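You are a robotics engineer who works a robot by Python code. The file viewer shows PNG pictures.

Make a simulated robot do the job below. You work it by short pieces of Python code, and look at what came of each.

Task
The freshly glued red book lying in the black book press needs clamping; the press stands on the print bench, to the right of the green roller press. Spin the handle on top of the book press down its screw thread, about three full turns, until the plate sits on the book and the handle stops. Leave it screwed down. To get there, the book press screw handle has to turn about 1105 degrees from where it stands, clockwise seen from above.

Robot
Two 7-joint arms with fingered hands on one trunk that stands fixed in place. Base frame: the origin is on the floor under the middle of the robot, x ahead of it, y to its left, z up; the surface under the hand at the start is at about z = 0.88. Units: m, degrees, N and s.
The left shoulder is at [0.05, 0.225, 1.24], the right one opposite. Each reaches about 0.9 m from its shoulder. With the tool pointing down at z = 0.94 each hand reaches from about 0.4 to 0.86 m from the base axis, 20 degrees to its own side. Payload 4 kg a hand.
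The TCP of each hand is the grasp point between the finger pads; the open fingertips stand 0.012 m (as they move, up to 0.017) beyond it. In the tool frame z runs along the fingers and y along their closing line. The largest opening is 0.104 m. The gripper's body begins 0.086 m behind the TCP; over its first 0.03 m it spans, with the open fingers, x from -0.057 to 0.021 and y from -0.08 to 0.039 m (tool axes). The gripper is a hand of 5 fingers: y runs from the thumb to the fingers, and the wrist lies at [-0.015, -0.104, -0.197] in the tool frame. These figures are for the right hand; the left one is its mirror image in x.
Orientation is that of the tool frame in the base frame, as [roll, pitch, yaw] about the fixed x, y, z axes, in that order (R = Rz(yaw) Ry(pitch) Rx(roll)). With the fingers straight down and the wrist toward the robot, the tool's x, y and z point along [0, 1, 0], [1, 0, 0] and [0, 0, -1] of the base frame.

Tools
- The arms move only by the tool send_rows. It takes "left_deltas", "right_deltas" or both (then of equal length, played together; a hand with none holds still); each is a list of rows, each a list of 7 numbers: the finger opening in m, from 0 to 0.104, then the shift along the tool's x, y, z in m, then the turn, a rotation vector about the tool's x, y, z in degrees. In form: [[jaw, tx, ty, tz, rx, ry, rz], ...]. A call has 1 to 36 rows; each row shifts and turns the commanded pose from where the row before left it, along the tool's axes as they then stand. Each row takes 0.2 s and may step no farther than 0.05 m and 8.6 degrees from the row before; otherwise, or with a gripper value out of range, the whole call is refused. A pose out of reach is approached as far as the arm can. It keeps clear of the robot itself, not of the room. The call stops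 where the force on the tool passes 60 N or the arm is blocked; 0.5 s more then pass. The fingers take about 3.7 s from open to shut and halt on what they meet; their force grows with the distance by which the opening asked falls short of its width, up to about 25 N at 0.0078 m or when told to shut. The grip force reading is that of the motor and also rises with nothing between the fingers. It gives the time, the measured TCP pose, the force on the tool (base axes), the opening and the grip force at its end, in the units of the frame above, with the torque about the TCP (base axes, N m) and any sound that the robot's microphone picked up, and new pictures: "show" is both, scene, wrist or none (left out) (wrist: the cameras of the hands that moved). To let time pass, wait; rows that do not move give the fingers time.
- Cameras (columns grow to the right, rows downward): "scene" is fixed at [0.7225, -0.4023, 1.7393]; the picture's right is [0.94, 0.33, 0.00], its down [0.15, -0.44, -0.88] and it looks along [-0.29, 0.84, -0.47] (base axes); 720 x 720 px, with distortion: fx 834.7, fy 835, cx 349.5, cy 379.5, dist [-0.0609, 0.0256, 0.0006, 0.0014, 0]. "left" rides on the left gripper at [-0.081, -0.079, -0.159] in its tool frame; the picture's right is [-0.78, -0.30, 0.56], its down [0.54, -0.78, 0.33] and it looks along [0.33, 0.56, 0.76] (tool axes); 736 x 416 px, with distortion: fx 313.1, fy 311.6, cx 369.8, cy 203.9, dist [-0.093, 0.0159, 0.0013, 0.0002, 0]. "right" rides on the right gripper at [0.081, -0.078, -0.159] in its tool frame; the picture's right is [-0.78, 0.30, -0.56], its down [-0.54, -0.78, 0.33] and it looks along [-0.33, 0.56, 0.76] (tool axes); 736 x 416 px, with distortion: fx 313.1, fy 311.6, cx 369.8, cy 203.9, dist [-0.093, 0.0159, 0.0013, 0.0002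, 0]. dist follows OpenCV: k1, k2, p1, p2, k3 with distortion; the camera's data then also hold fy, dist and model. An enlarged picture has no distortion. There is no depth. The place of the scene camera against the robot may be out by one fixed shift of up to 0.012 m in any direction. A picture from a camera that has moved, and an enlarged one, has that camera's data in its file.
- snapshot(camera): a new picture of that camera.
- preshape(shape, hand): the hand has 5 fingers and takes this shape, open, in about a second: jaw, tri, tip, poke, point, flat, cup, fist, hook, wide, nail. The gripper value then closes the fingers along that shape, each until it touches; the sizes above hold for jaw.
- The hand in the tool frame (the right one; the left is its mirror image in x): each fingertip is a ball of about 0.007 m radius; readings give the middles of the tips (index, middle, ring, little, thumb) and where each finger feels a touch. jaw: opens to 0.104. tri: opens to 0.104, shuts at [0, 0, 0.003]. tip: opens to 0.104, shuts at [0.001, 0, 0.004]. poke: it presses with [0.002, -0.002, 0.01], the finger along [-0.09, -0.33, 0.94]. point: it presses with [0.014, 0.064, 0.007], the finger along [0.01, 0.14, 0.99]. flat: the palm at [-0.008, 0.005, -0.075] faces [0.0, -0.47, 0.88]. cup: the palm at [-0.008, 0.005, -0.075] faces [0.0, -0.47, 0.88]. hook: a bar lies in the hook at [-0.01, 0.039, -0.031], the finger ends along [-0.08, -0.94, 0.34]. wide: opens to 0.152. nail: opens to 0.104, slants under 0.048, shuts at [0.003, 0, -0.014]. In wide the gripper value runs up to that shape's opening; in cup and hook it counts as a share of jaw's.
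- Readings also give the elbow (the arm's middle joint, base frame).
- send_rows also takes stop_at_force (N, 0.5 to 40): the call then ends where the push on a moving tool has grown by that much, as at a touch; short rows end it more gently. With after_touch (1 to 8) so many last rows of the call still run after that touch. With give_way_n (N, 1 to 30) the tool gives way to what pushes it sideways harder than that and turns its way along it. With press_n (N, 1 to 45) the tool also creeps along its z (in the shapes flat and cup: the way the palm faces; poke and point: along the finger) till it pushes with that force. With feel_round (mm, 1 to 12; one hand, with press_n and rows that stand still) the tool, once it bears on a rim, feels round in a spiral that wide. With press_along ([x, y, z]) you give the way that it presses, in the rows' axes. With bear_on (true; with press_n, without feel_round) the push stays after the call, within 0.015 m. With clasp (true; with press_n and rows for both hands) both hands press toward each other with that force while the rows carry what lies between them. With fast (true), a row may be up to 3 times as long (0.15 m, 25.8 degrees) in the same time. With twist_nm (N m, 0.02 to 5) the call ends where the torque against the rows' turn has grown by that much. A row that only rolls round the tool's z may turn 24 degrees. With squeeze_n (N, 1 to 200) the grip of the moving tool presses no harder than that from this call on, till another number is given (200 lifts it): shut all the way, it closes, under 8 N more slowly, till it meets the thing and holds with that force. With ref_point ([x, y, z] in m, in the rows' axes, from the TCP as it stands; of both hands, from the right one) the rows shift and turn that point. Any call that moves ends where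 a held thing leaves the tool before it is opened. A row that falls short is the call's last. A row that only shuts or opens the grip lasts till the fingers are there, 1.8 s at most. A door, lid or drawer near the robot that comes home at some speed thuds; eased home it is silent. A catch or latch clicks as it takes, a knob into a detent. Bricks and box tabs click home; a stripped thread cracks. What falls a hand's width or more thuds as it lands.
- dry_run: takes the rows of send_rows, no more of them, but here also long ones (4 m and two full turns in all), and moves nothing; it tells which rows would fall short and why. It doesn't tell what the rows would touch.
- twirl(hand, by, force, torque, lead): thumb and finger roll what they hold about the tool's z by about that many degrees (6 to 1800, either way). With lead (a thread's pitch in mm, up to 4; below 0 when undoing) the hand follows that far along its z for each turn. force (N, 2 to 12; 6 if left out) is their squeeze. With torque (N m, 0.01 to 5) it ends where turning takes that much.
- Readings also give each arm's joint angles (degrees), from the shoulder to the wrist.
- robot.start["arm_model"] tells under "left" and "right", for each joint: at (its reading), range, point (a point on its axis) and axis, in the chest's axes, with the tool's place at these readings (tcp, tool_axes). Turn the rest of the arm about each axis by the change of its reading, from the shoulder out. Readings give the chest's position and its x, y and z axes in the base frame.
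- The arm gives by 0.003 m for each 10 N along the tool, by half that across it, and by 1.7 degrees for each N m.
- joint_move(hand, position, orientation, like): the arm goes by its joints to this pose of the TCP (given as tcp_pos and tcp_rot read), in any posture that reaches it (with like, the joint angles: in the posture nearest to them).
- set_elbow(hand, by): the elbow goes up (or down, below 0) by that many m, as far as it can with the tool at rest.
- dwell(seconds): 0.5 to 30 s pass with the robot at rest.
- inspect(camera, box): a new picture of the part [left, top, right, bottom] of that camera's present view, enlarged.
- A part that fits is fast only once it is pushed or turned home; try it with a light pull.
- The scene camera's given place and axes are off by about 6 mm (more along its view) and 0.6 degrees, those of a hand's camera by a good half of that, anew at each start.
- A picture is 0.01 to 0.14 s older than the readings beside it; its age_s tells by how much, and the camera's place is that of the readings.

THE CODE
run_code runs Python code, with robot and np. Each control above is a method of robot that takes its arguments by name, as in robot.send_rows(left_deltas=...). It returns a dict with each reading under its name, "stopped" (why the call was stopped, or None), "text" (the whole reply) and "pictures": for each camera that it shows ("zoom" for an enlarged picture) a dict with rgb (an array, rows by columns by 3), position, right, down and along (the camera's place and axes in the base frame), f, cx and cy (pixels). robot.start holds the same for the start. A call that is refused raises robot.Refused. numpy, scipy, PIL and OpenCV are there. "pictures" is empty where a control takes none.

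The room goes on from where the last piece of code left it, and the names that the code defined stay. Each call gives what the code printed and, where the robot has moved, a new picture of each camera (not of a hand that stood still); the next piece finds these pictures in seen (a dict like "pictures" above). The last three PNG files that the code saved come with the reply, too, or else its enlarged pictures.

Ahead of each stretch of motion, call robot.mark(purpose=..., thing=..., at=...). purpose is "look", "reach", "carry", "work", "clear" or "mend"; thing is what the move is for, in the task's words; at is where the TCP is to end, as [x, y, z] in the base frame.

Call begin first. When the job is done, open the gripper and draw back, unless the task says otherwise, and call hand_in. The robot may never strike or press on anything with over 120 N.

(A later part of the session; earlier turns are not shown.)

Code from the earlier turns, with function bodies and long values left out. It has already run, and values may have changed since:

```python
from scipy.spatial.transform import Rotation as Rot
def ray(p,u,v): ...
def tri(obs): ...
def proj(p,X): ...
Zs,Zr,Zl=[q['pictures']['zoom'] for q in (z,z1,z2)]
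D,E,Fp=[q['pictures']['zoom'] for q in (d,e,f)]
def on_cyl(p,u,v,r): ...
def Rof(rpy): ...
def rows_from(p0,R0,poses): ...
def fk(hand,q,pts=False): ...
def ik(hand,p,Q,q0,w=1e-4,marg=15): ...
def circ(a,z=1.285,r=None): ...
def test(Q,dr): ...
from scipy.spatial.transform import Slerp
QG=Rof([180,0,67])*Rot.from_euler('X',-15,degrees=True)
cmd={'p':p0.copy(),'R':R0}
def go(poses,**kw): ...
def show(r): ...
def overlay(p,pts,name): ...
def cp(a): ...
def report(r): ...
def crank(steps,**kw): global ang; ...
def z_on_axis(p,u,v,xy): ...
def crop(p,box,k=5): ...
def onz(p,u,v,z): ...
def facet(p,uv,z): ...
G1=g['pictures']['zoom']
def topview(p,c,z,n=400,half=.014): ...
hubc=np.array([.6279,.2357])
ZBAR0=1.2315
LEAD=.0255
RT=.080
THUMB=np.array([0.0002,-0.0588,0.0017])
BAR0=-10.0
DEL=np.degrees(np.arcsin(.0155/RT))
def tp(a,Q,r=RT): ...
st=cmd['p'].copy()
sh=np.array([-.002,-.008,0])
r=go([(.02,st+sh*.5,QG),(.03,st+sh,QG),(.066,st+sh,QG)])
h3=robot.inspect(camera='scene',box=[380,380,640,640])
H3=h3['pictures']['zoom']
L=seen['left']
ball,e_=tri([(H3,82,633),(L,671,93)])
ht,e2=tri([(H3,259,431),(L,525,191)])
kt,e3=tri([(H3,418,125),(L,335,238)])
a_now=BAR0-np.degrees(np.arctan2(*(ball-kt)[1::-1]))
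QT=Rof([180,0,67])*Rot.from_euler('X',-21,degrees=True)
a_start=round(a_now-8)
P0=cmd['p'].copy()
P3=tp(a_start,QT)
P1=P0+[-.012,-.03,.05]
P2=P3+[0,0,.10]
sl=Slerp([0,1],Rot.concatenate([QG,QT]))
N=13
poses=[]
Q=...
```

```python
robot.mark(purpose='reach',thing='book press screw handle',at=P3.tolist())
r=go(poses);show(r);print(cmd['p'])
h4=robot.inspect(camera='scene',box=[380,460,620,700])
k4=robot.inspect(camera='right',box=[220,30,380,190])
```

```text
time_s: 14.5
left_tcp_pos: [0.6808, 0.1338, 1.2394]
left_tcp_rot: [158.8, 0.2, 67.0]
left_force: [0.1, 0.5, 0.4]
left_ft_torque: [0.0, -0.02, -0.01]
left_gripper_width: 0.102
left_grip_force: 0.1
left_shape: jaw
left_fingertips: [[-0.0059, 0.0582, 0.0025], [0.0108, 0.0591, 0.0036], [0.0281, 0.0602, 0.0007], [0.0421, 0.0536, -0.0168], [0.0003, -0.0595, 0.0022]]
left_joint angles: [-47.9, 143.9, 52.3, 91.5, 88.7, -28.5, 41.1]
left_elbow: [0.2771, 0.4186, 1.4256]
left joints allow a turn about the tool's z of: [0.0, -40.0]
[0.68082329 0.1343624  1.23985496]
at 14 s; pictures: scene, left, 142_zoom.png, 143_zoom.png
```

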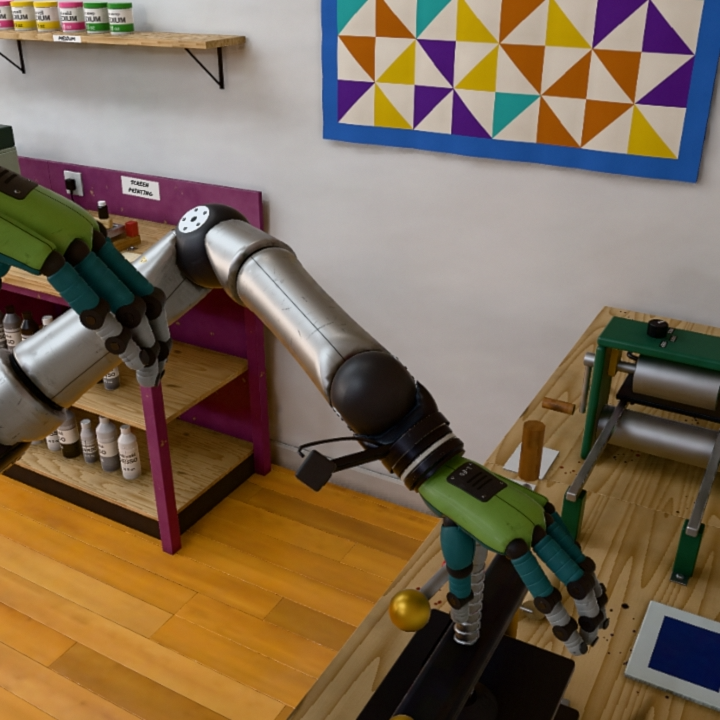

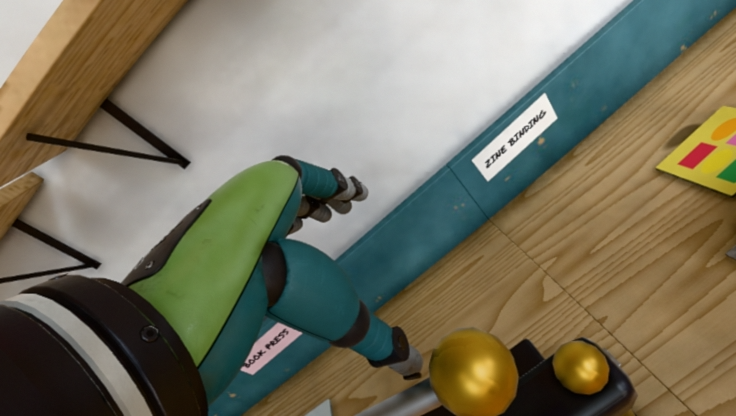

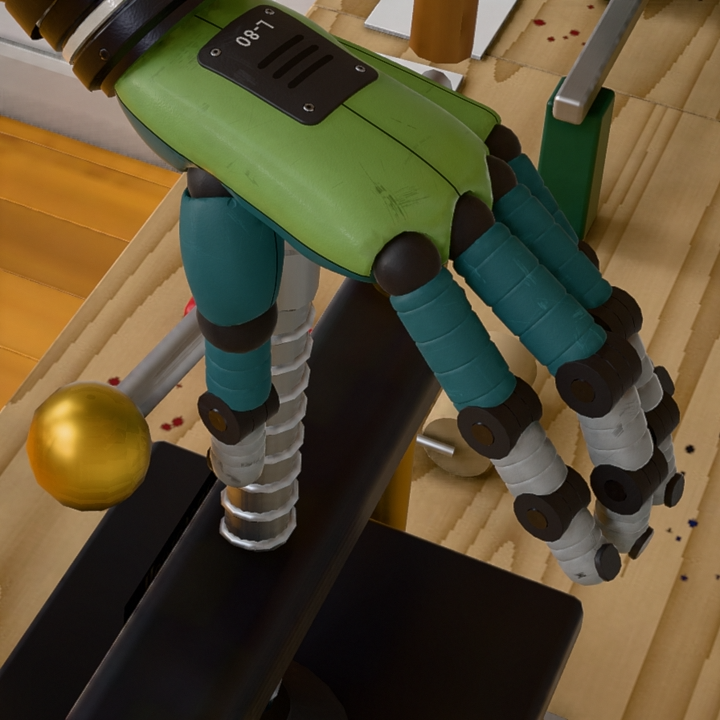

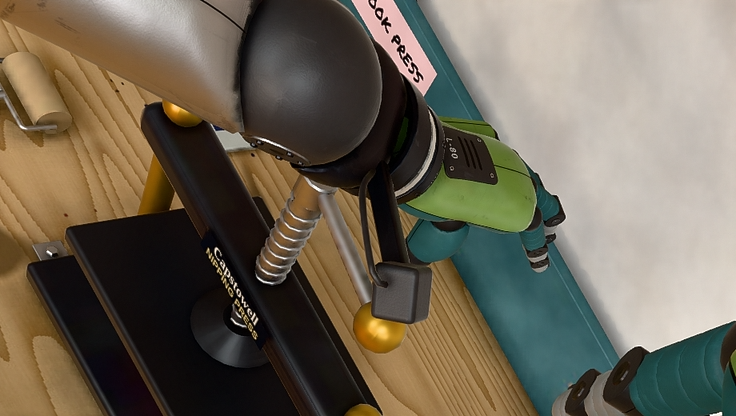

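```python
ang=float(a_start)
def report(r):
    R=Rof(r['left_tcp_rot']);p=np.array(r['left_tcp_pos']);t=p+R.apply(r['left_fingertips'][4])
    v=t[:2]-hubc;am=BAR0+DEL-np.degrees(np.arctan2(v[1],v[0]));am+=360*round((ang-am)/360)
    b=np.radians(BAR0-am);er=np.array([np.cos(b),np.sin(b)]);et=np.array([er[1],-er[0]])
    f=np.array(r.get('left_mean force',r['left_force']))
    print('cmd',ang,'thumb angle',round(am,1),'rad',round(np.linalg.norm(v),4),'z',t[2].round(4),'err',(p-cmd['p']).round(4),'Frad',round(f[:2]@er,1),'Ftan',round(f[:2]@et,1),'Fz',f[2])
    return am
def push(steps,**kw):
    global ang
    A_=ang+np.cumsum(steps);d0=cmd['p']-tp(ang,QT)
    poses=[(.104,tp(a,QT)+d0*max(0,1-(i+1)/5),QT) for i,a in enumerate(A_)]
    dr=robot.dry_run(left_deltas=rows_from(cmd['p'],cmd['R'],poses))['text'].split('\n')[0]
    assert dr.startswith('every'),dr
    robot.mark(purpose='work',thing='book press screw handle',at=poses[-1][1].tolist())
    r=go(poses,**kw);ang=float(A_[-1]);show(r);am=report(r)
    if r['stopped']: ang=am
    return r
r=push([3,4,5,7,9]+[10]*16+[9,7,5,2])
h5=robot.inspect(camera='scene',box=[370,430,640,700])
k5=robot.inspect(camera='right',box=[190,30,380,190])
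```

```text
time_s: 19.9
left_tcp_pos: [0.7159, 0.2847, 1.2257]
left_tcp_rot: [158.9, 0.2, 67.0]
left_force: [-2.2, 0.9, 1.6]
left_ft_torque: [0.03, 0.08, -0.01]
left_gripper_width: 0.1021
left_grip_force: 0.0
left_shape: jaw
left_fingertips: [[-0.0059, 0.0582, 0.0025], [0.0108, 0.0591, 0.0036], [0.0281, 0.0602, 0.0007], [0.0426, 0.0546, -0.0175], [0.0026, -0.0651, -0.001]]
left_touch: [-, -, -, -, [-0.0027, -0.0473, -0.0141]]
left_joint angles: [-54.7, 131.6, 55.7, 78.6, 113.5, -30.5, 0.0]
left_elbow: [0.2574, 0.4769, 1.3723]
left joints allow a turn about the tool's z of: [60.0, -90.0]
cmd 300.0 thumb angle 294.7 rad 0.082 z 1.2032 err [-0.0005  0.0003  0.0008] Frad -0.5 Ftan -2.3 Fz 1.6
at 20 s; pictures: scene, left, 147_zoom.png, 148_zoom.png
```

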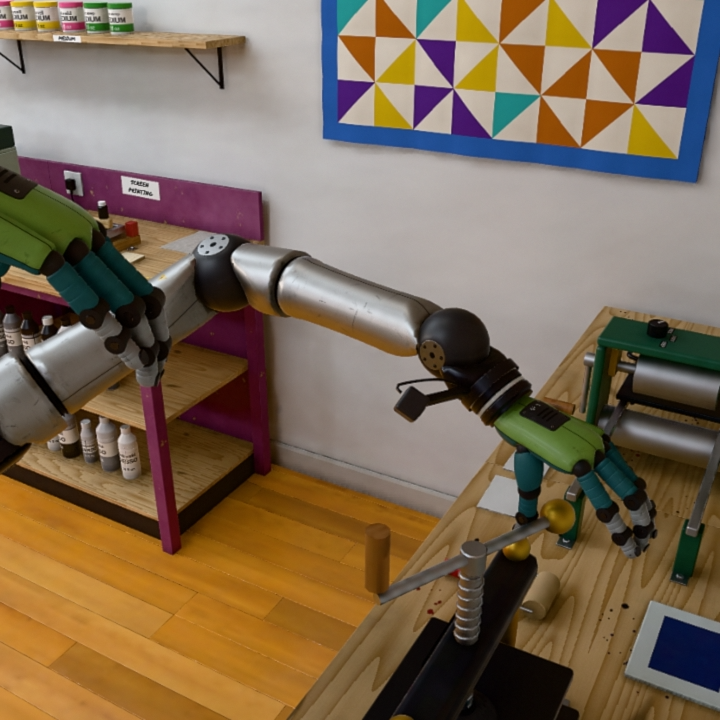

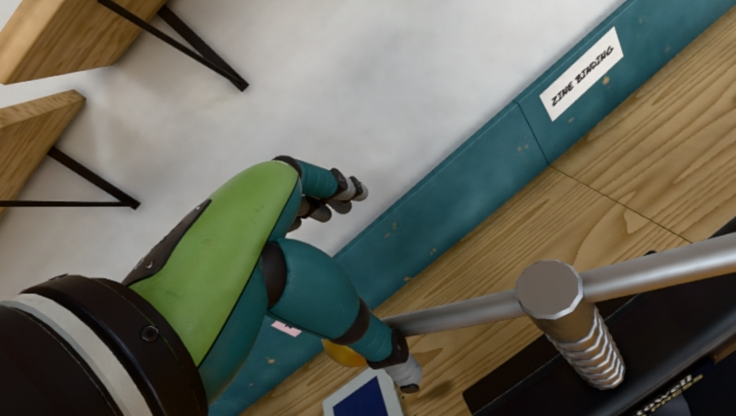

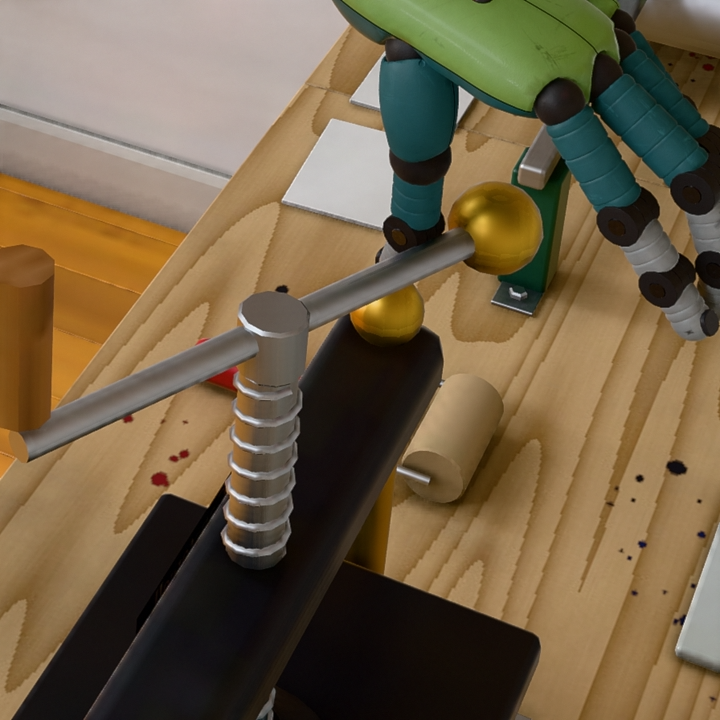

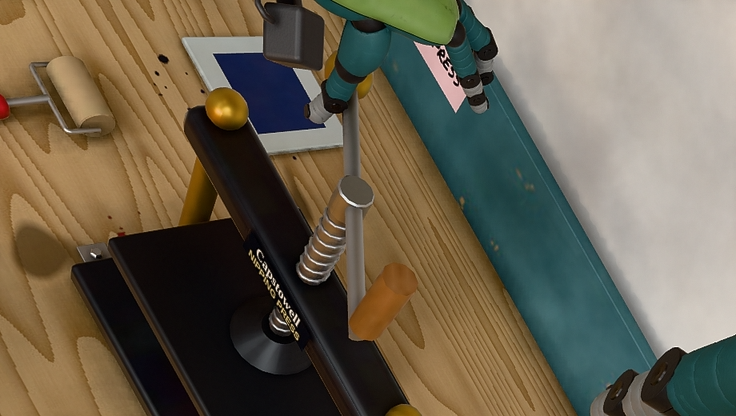

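```python
H5=h5['pictures']['zoom'];L=seen['left']
ht,e2=tri([(H5,273,312),(L,548,288)]);print(ht,e2,z_on_axis(H5,273,312,(.628,.2368)))
zt=z_on_axis(H5,273,312,(.628,.2368))[2]
bl=onz(H5,495,228,zt-.0082);an=BAR0-np.degrees(np.arctan2(bl[1]-.2368,bl[0]-.628))+360
print(bl,np.linalg.norm(bl[:2]-[.628,.2368]),an,'lead',(1.2398-zt)/an*360)
print('touch',np.array(r['left_tcp_pos'])+Rof(r['left_tcp_rot']).apply(r['left_touch'][4]))
```

```text
[0.62858578 0.23627957 1.21979439] [0.0006, 0.0006] [0.62793902 0.23679098 1.21894061]
[0.69861776 0.32591741 1.21074061] 0.11370479404474183 298.39375054561674 lead 0.025166008757544486
touch [0.66954662 0.301428   1.22183624]
at 20 s; pictures: none, as the robot has not moved
```

```python
LEAD=.0251;ZBAR0=1.2315-.005
r=push([4,8]+[12]*32+[8,4])
h5=robot.inspect(camera='scene',box=[360,430,640,710])
k5=robot.inspect(camera='right',box=[170,40,380,220])
```

```text
time_s: 27.5
left_tcp_pos: [0.7545, 0.2312, 1.1924]
left_tcp_rot: [158.9, 0.2, 67.0]
left_force: [-0.9, 2.3, 0.8]
left_ft_torque: [0.0, -0.01, -0.09]
left_gripper_width: 0.1021
left_grip_force: 0.0
left_shape: jaw
left_fingertips: [[-0.0059, 0.0582, 0.0025], [0.0108, 0.0591, 0.0036], [0.0281, 0.0602, 0.0007], [0.0425, 0.0557, -0.0182], [0.0004, -0.0656, -0.0024]]
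left_touch: [-, -, -, -, [-0.0078, -0.0489, -0.0174]]
left_joint angles: [-59.9, 140.9, 54.1, 72.8, 113.8, -24.7, 3.6]
left_elbow: [0.2995, 0.433, 1.3693]
left joints allow a turn about the tool's z of: [10.0, 0.0]
cmd 708.0 thumb angle 705.1 rad 0.0724 z 1.171 err [-0.0012 -0.0013  0.0006] Frad -0.7 Ftan -2.4 Fz 0.8
at 28 s; pictures: scene, left, 152_zoom.png, 153_zoom.png
```

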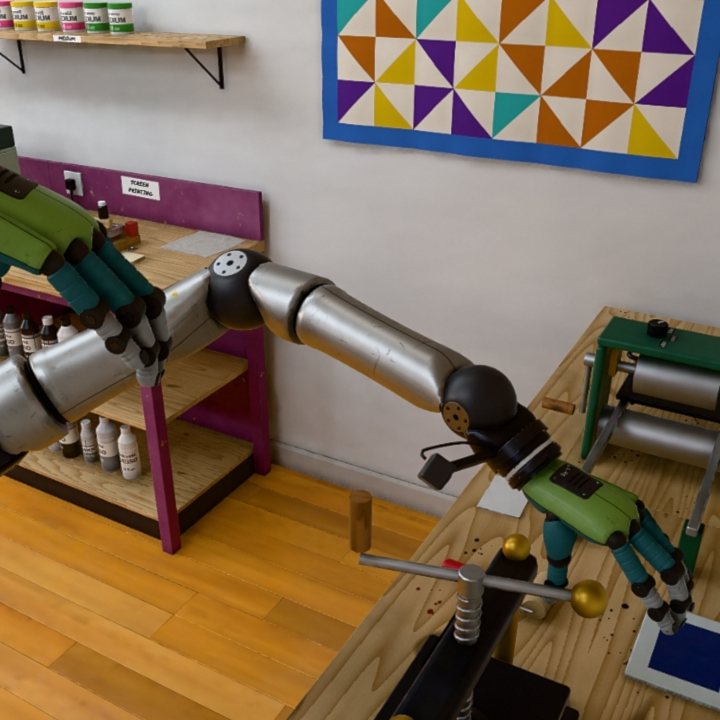

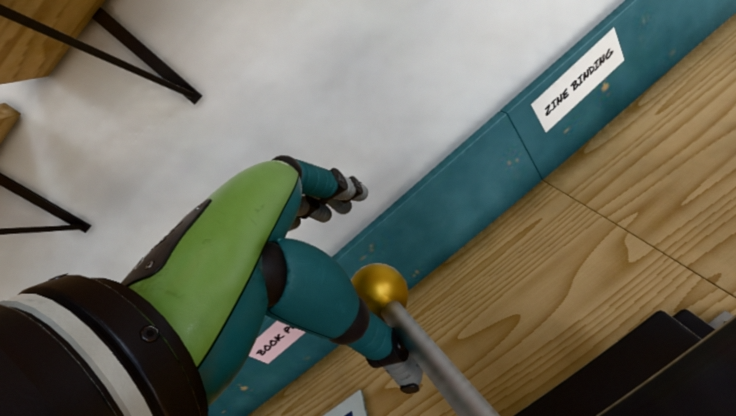

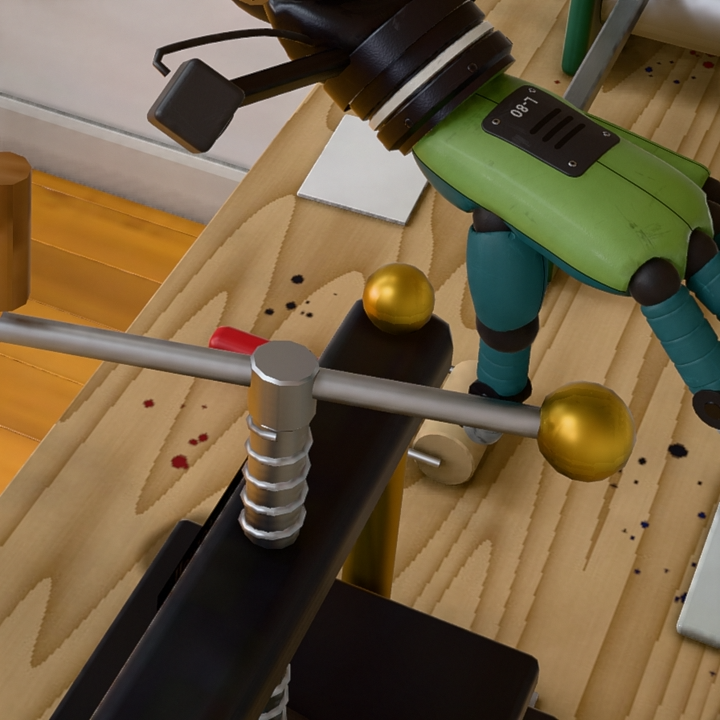

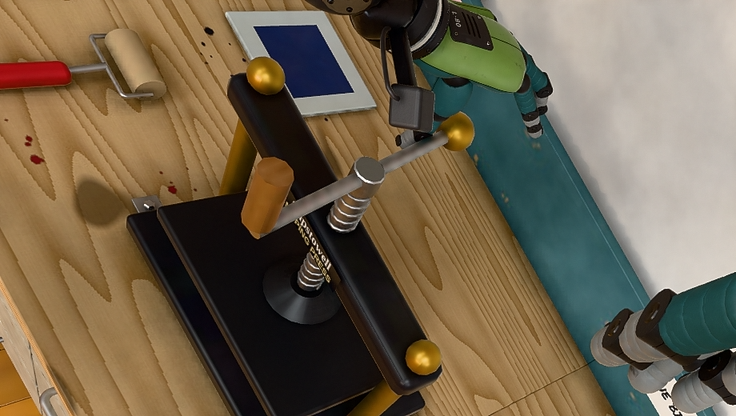

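```python
H5=h5['pictures']['zoom']
zt=z_on_axis(H5,284,362,(.628,.2368))[2]
bl=onz(H5,586,431,zt-.0082);an=BAR0-np.degrees(np.arctan2(bl[1]-.2368,bl[0]-.628))+720
print(zt,an,'lead',(1.2398-zt)/an*360)
assert abs(an-708)<8
r=push([4,8]+[12]*29+[9,7,5,3])
h5=robot.inspect(camera='scene',box=[350,440,630,720])
k5=robot.inspect(camera='right',box=[150,60,370,260])
```

```text
1.1888980743594302 705.6940326537866 lead 0.025966909712548513
time_s: 34.9
left_tcp_pos: [0.7558, 0.2, 1.1656]
left_tcp_rot: [158.8, 0.1, 66.9]
left_force: [-1.1, 1.7, 1.2]
left_ft_torque: [0.01, 0.02, -0.13]
left_gripper_width: 0.1015
left_grip_force: 0.1
left_shape: jaw
left_fingertips: [[-0.0059, 0.0582, 0.0025], [0.0108, 0.0591, 0.0036], [0.0281, 0.0602, 0.0007], [0.0425, 0.0557, -0.0182], [0.0011, -0.0652, -0.0012]]
left_touch: [-, -, -, -, [-0.0091, -0.0515, -0.02]]
left_joint angles: [-60.4, 144.5, 50.4, 75.0, 107.7, -19.7, 13.3]
left_elbow: [0.3119, 0.415, 1.3739]
left joints allow a turn about the tool's z of: [0.0, 0.0]
cmd 1092.0 thumb angle 1089.6 rad 0.0728 z 1.1431 err [-0.0006  0.0007  0.0006] Frad -1.6 Ftan -1.2 Fz 1.2
at 35 s; pictures: scene, left, 157_zoom.png, 158_zoom.png
```

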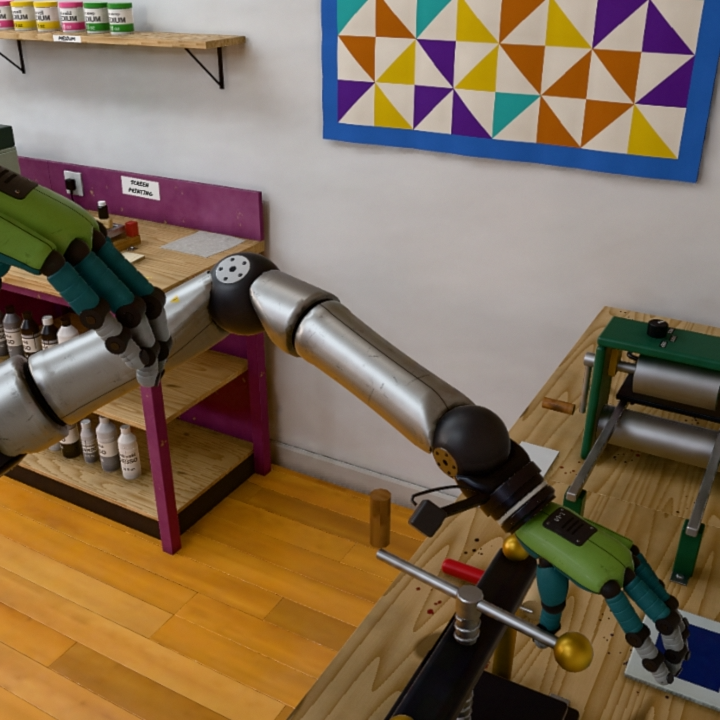

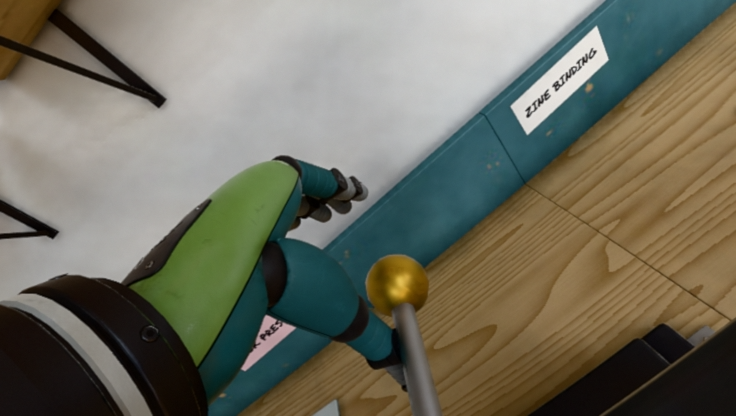

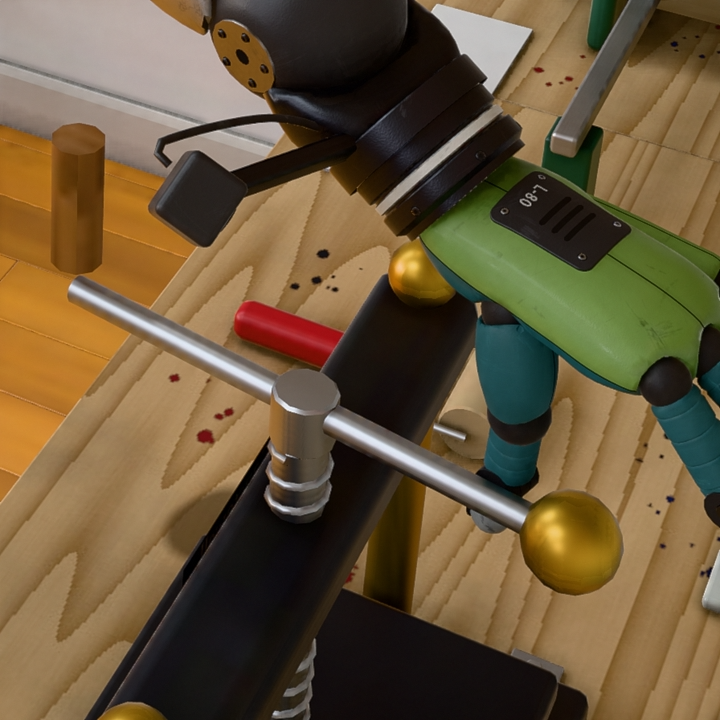

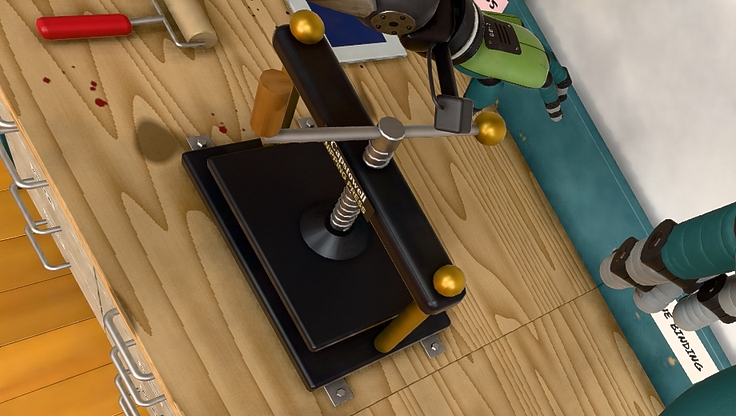

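```python
def bar_angle(P,ballguess):
    im=np.array(P['rgb']).astype(float)
    return im
H5=h5['pictures']['zoom']
zt=z_on_axis(H5,305,391,(.628,.2368))[2]
bl=onz(H5,571,542,zt-.0082);kt=onz(H5,78,137,zt+.0704)
print(zt,BAR0-np.degrees(np.arctan2(bl[1]-kt[1],bl[0]-kt[0]))+1080)
r=push([2]*18,stop_at_force=9)
h6=robot.inspect(camera='scene',box=[350,440,630,720])
k6=robot.inspect(camera='right',box=[150,60,370,260])
```

```text
1.161217626344491 1089.6689015502254
time_s: 38.8
left_tcp_pos: [0.7322, 0.1572, 1.1633]
left_tcp_rot: [158.8, 0.0, 66.8]
left_force: [3.3, 2.7, 0.3]
left_ft_torque: [0.02, 0.06, -0.19]
left_gripper_width: 0.1003
left_grip_force: 0.1
left_shape: jaw
left_fingertips: [[-0.0059, 0.0582, 0.0025], [0.0108, 0.0591, 0.0036], [0.0281, 0.0602, 0.0007], [0.0425, 0.0557, -0.0182], [0.0013, -0.063, -0.0012]]
left_touch: [-, -, -, -, [-0.0083, -0.0538, -0.0196]]
left_joint angles: [-57.2, 146.7, 48.0, 82.5, 89.8, -18.6, 35.9]
left_elbow: [0.307, 0.4035, 1.3928]
left joints allow a turn about the tool's z of: [0.0, 0.0]
cmd 1128.0 thumb angle 1128.1 rad 0.0739 z 1.1416 err [-0.0003  0.0012  0.0008] Frad -0.6 Ftan -4.2 Fz 0.3
at 39 s; pictures: scene, left, 162_zoom.png, 163_zoom.png
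```

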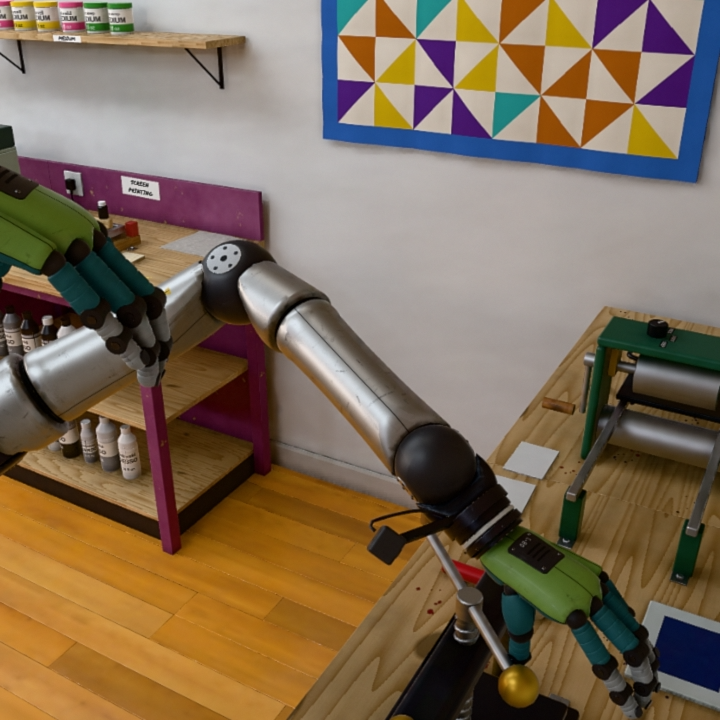

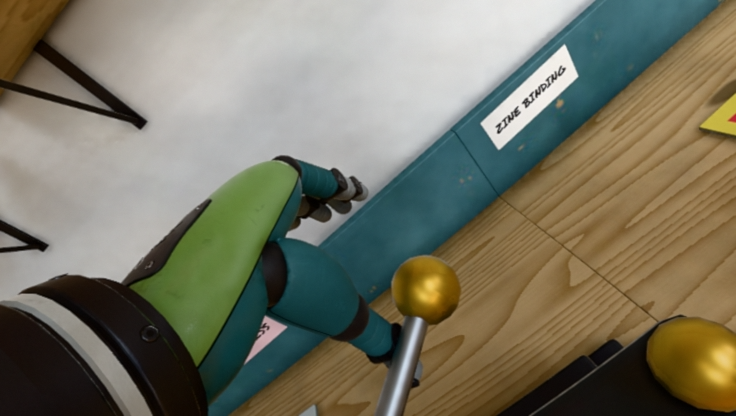

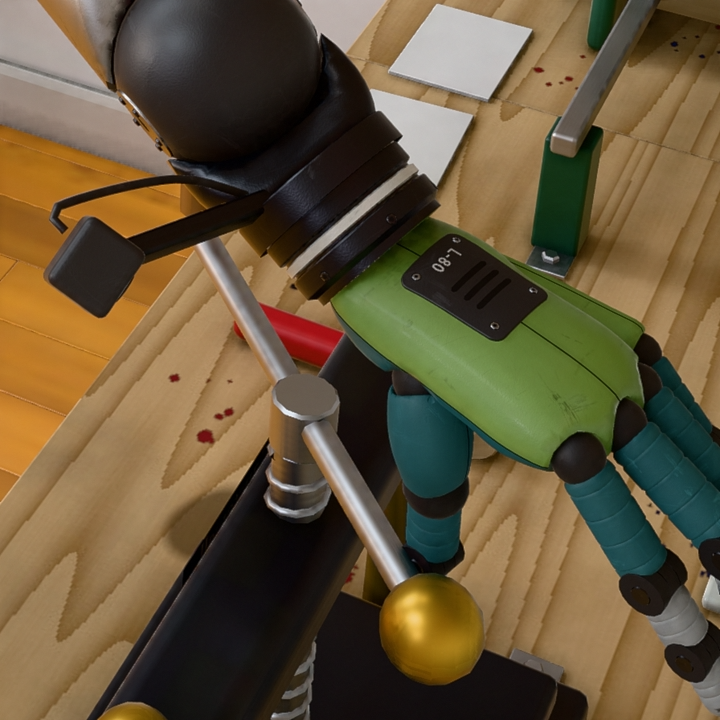

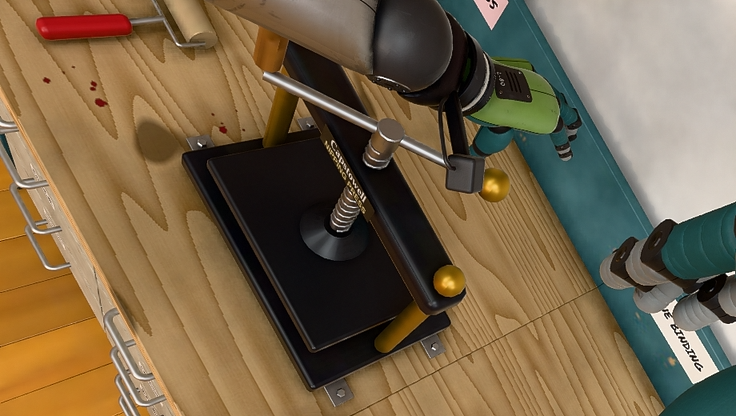

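```python
H6=h6['pictures']['zoom']
zt=z_on_axis(H6,305,397,(.628,.2368))[2]
bl=onz(H6,431,628,zt-.0082)
print(zt,BAR0-np.degrees(np.arctan2(bl[1]-.2368,bl[0]-.628))+1080)
def edge(P,x0,x1,y0,y1):
    im=np.array(P['rgb']).astype(float)[y0:y1,x0:x1,0];top=im[:3].mean(0);bot=im[-3:].mean(0)
    return y0+((im-bot)/(top-bot)).sum(0).mean()
print('plate edge px',edge(H5,450,490,605,655),edge(H6,450,490,605,655))
c0=onz(H5,470,633,.94);print('px per mm',proj(H5,c0-[0,0,.001])-proj(H5,c0))
K6=k6['pictures']['zoom'];K5=k5['pictures']['zoom']
print(z_on_axis(Zr,331,335,(.5163,.1305)),z_on_axis(K5,311,346,(.5163,.1305)),z_on_axis(K6,311,347,(.5163,.1305)))
print('book corners',tri([(E,302,111),(G1,735,350)]))
k7=robot.inspect(camera='right',box=[200,190,310,260])
```

```text
1.1581537160107234 1124.5251742296534
plate edge px 635.8037036776271 635.247201740307
px per mm [-0.21890311  1.4937859 ]
[0.515728   0.13199665 1.01948383] [0.51554269 0.1324736  0.94226413] [0.51574025 0.13196924 0.94001222]
book corners (array([0.47114829, 0.20718339, 1.16735844]), [0.0052, 0.0052])
at 39 s; pictures: 165_zoom.png
```

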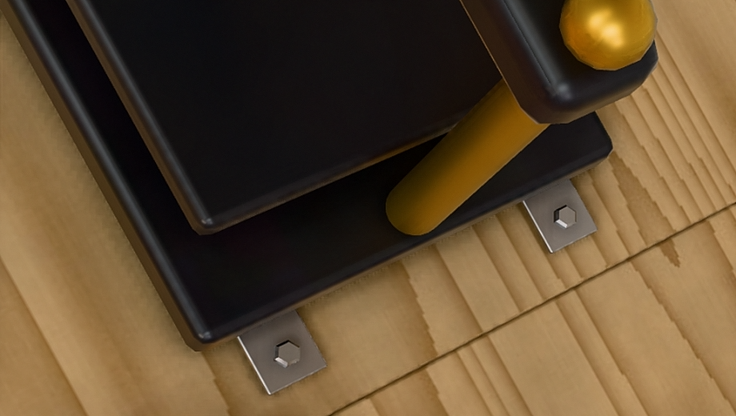

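```python
r=push([2]*16,stop_at_force=8);print(r['stopped'])
h7=robot.inspect(camera='scene',box=[350,440,630,720])
k8=robot.inspect(camera='right',box=[150,60,370,260])
k9=robot.inspect(camera='right',box=[200,190,310,260])
```

```text
time_s: 40.6
left_tcp_pos: [0.7253, 0.1518, 1.164]
left_tcp_rot: [158.9, 0.1, 66.1]
left_force: [6.4, 5.1, 2.1]
left_ft_torque: [0.04, 0.07, -0.43]
left_gripper_width: 0.1002
left_grip_force: 0.0
left_shape: jaw
left_fingertips: [[-0.0059, 0.0582, 0.0025], [0.0108, 0.0591, 0.0036], [0.0281, 0.0602, 0.0007], [0.0425, 0.0557, -0.0182], [0.0052, -0.061, -0.001]]
left_touch: [-, -, -, -, [-0.0052, -0.0512, -0.0203]]
left_joint angles: [-56.6, 146.3, 48.2, 84.4, 86.9, -19.0, 38.7]
left_elbow: [0.3073, 0.4058, 1.3943]
left joints allow a turn about the tool's z of: [0.0, -30.0]
stopped in row 6 (left hand): the force on the tool changed by as much as was asked; the commanded pose now lies on the row's line, as far along as the tool got
cmd 1160.0 thumb angle 1131.1 rad 0.0732 z 1.143 err [0. 0. 0.] Frad -1.4 Ftan -8.1 Fz 2.1
stopped in row 6 (left hand): the force on the tool changed by as much as was asked; the commanded pose now lies on the row's line, as far along as the tool got
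at 41 s; pictures: scene, left, 168_zoom.png, 169_zoom.png, 170_zoom.png
```

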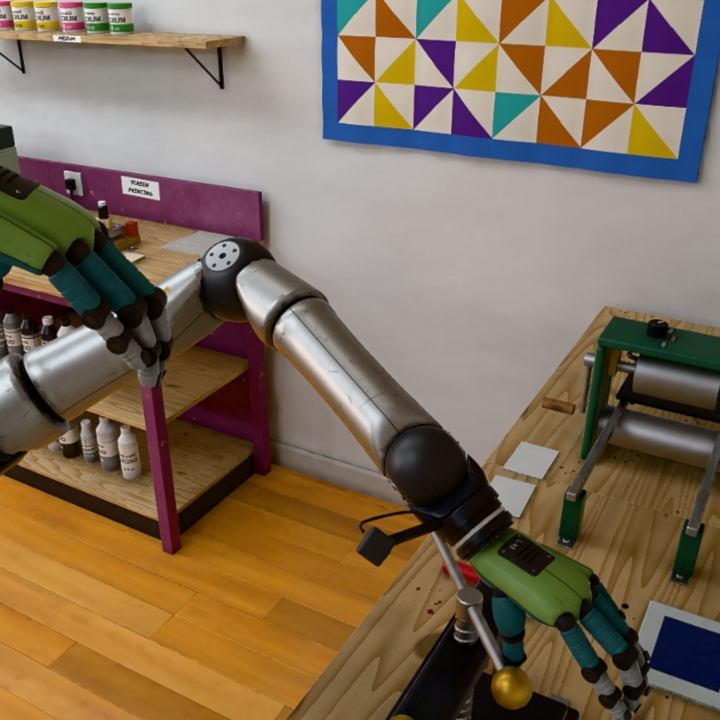

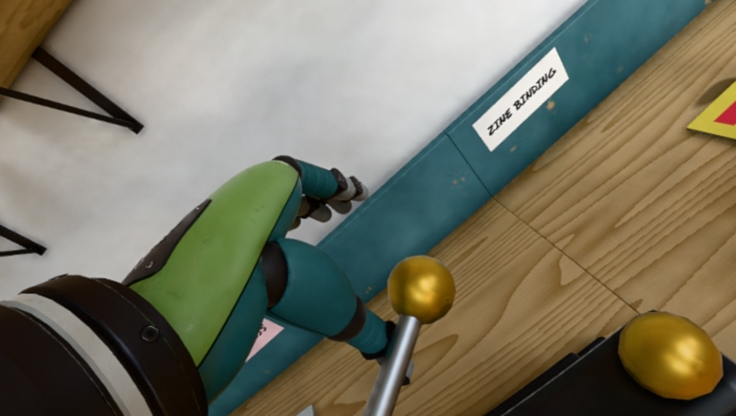

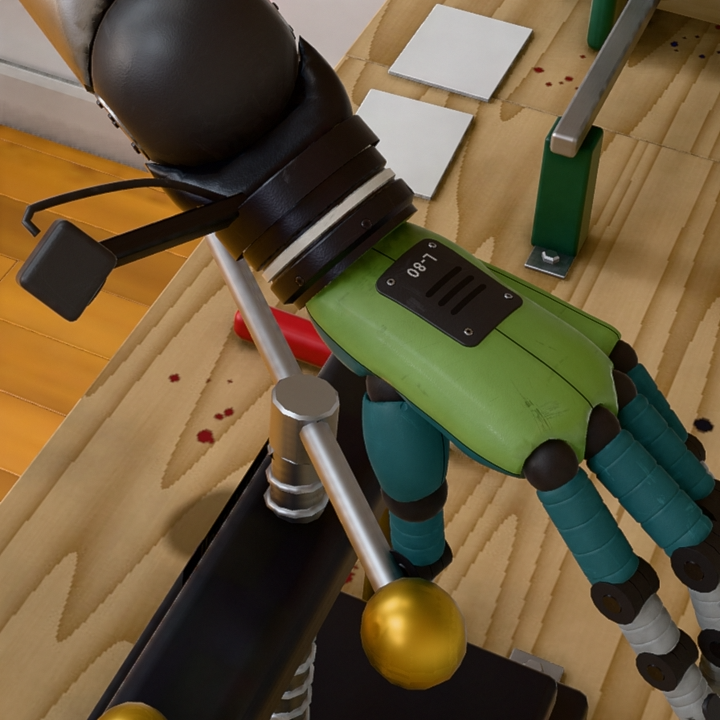

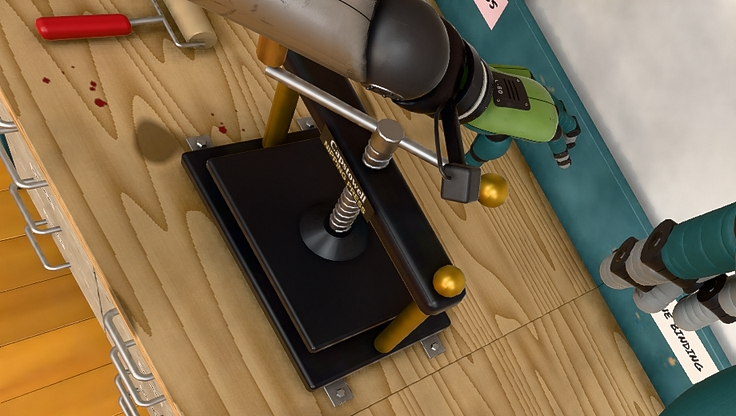

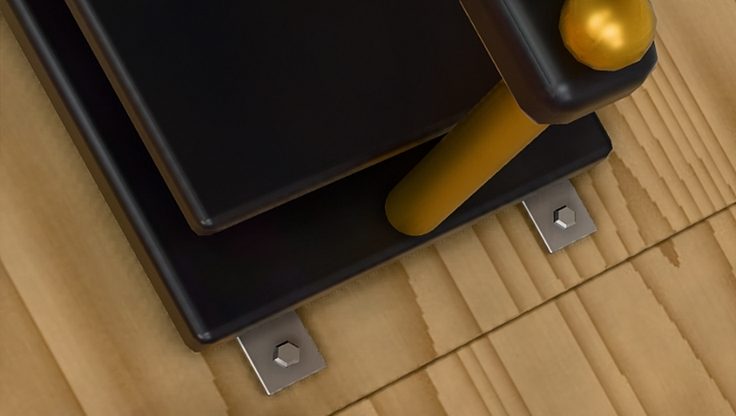

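```python
P0=cmd['p'].copy();Pa=P0+[.010,.009,.002]
P3=np.array([.56,.27,1.37]);P1=Pa+[.003,.006,.11];P2=np.array([.68,.21,1.34])
poses=[(.104,P0+[.005,.0045,0],cmd['R']),(.104,Pa,cmd['R'])];N=12
for k in range(1,N+1):
    u=k/N;w=.3*u+.7*u*u*(3-2*u)
    poses.append((.104,(1-w)**3*Pa+3*(1-w)**2*w*P1+3*(1-w)*w*w*P2+w**3*P3,cmd['R']))
dr=robot.dry_run(left_deltas=rows_from(cmd['p'],cmd['R'],poses))['text'];print(dr)
assert dr.startswith('every')
robot.mark(purpose='clear',thing='book press screw handle',at=P3.tolist())
r=go(poses);show(r)
h8=robot.inspect(camera='scene',box=[350,440,630,720])
k10=robot.inspect(camera='right',box=[80,20,380,330])
l8=robot.inspect(camera='left',box=[340,220,640,416])
```

```text
every row is in reach
left fingertips at the last pose, as now bent (base frame): [[0.606, 0.238, 1.387], [0.613, 0.253, 1.387], [0.62, 0.269, 1.391], [0.616, 0.287, 1.406], [0.507, 0.292, 1.349]]
time_s: 43.9
left_tcp_pos: [0.5576, 0.2649, 1.3692]
left_tcp_rot: [158.6, 0.0, 66.9]
left_force: [-0.2, 0.1, 0.7]
left_ft_torque: [0.0, 0.03, 0.0]
left_gripper_width: 0.1039
left_grip_force: 0.1
left_shape: jaw
left_fingertips: [[-0.0059, 0.0582, 0.0025], [0.0108, 0.0591, 0.0036], [0.0281, 0.0602, 0.0007], [0.0425, 0.0557, -0.0182], [-0.0002, -0.06, 0.0022]]
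left_joint angles: [-28.6, 120.1, 58.4, 100.3, 106.7, -51.6, 17.2]
left_elbow: [0.15, 0.5192, 1.4016]
left joints allow a turn about the tool's z of: [120.0, -120.0]
at 44 s; pictures: scene, left, 174_zoom.png, 175_zoom.png, 176_zoom.png
```

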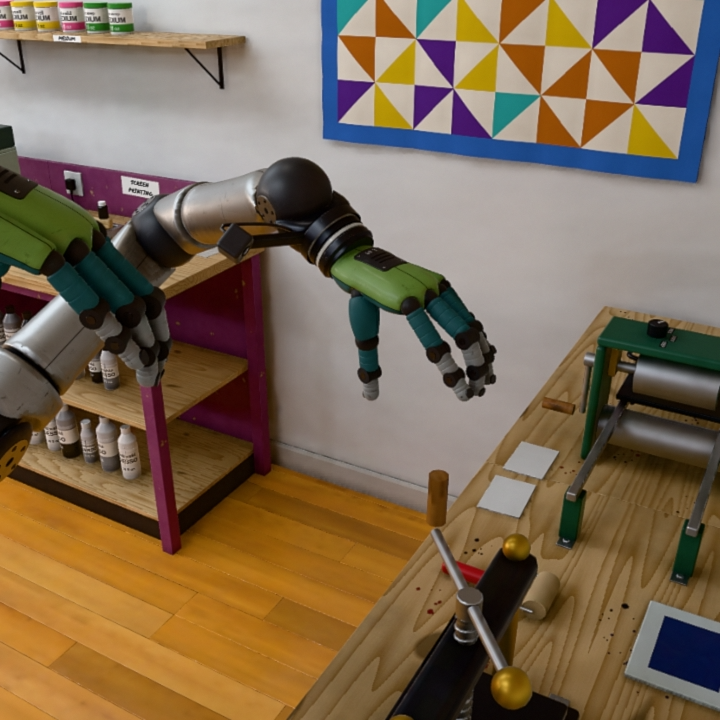

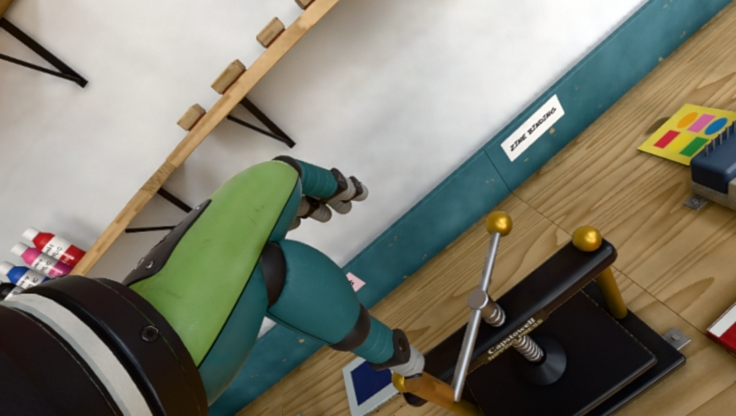

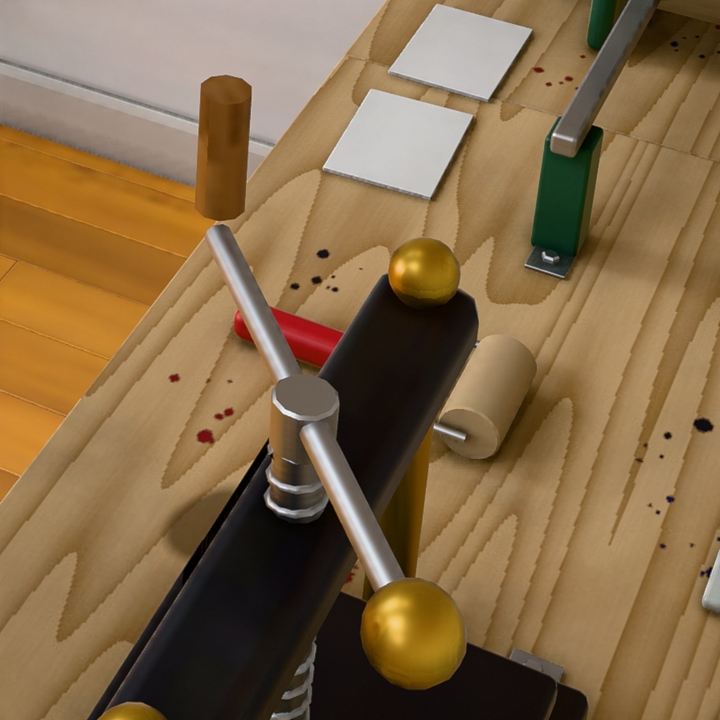

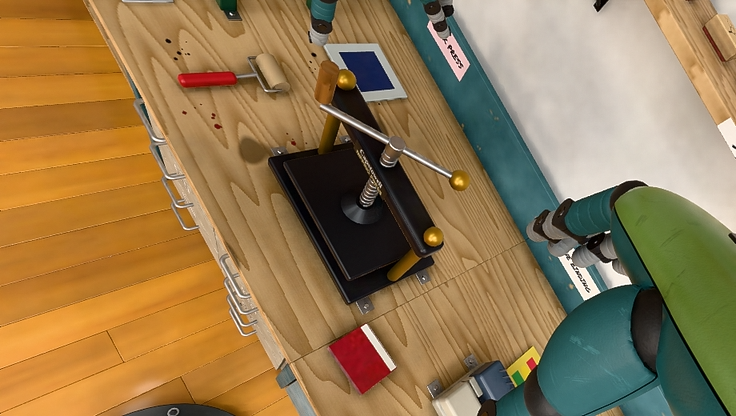

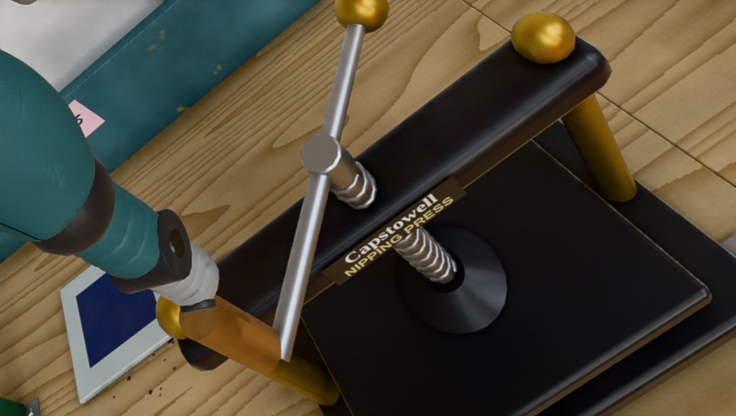

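```python
H8=h8['pictures']['zoom']
zt=z_on_axis(H8,305,397,(.628,.2368))[2]
bl=onz(H8,413,633,zt-.0082);kt=onz(H8,226,90,zt+.0704)
print('sank',1.2398-zt,'turned',BAR0-np.degrees(np.arctan2(bl[1]-kt[1],bl[0]-kt[0]))+1080)
```

```text
sank 0.08164628398927665 turned 1128.3962163317162
at 44 s; pictures: none, as the robot has not moved
```

Request:
hand_in()

```text
Handed in.
```

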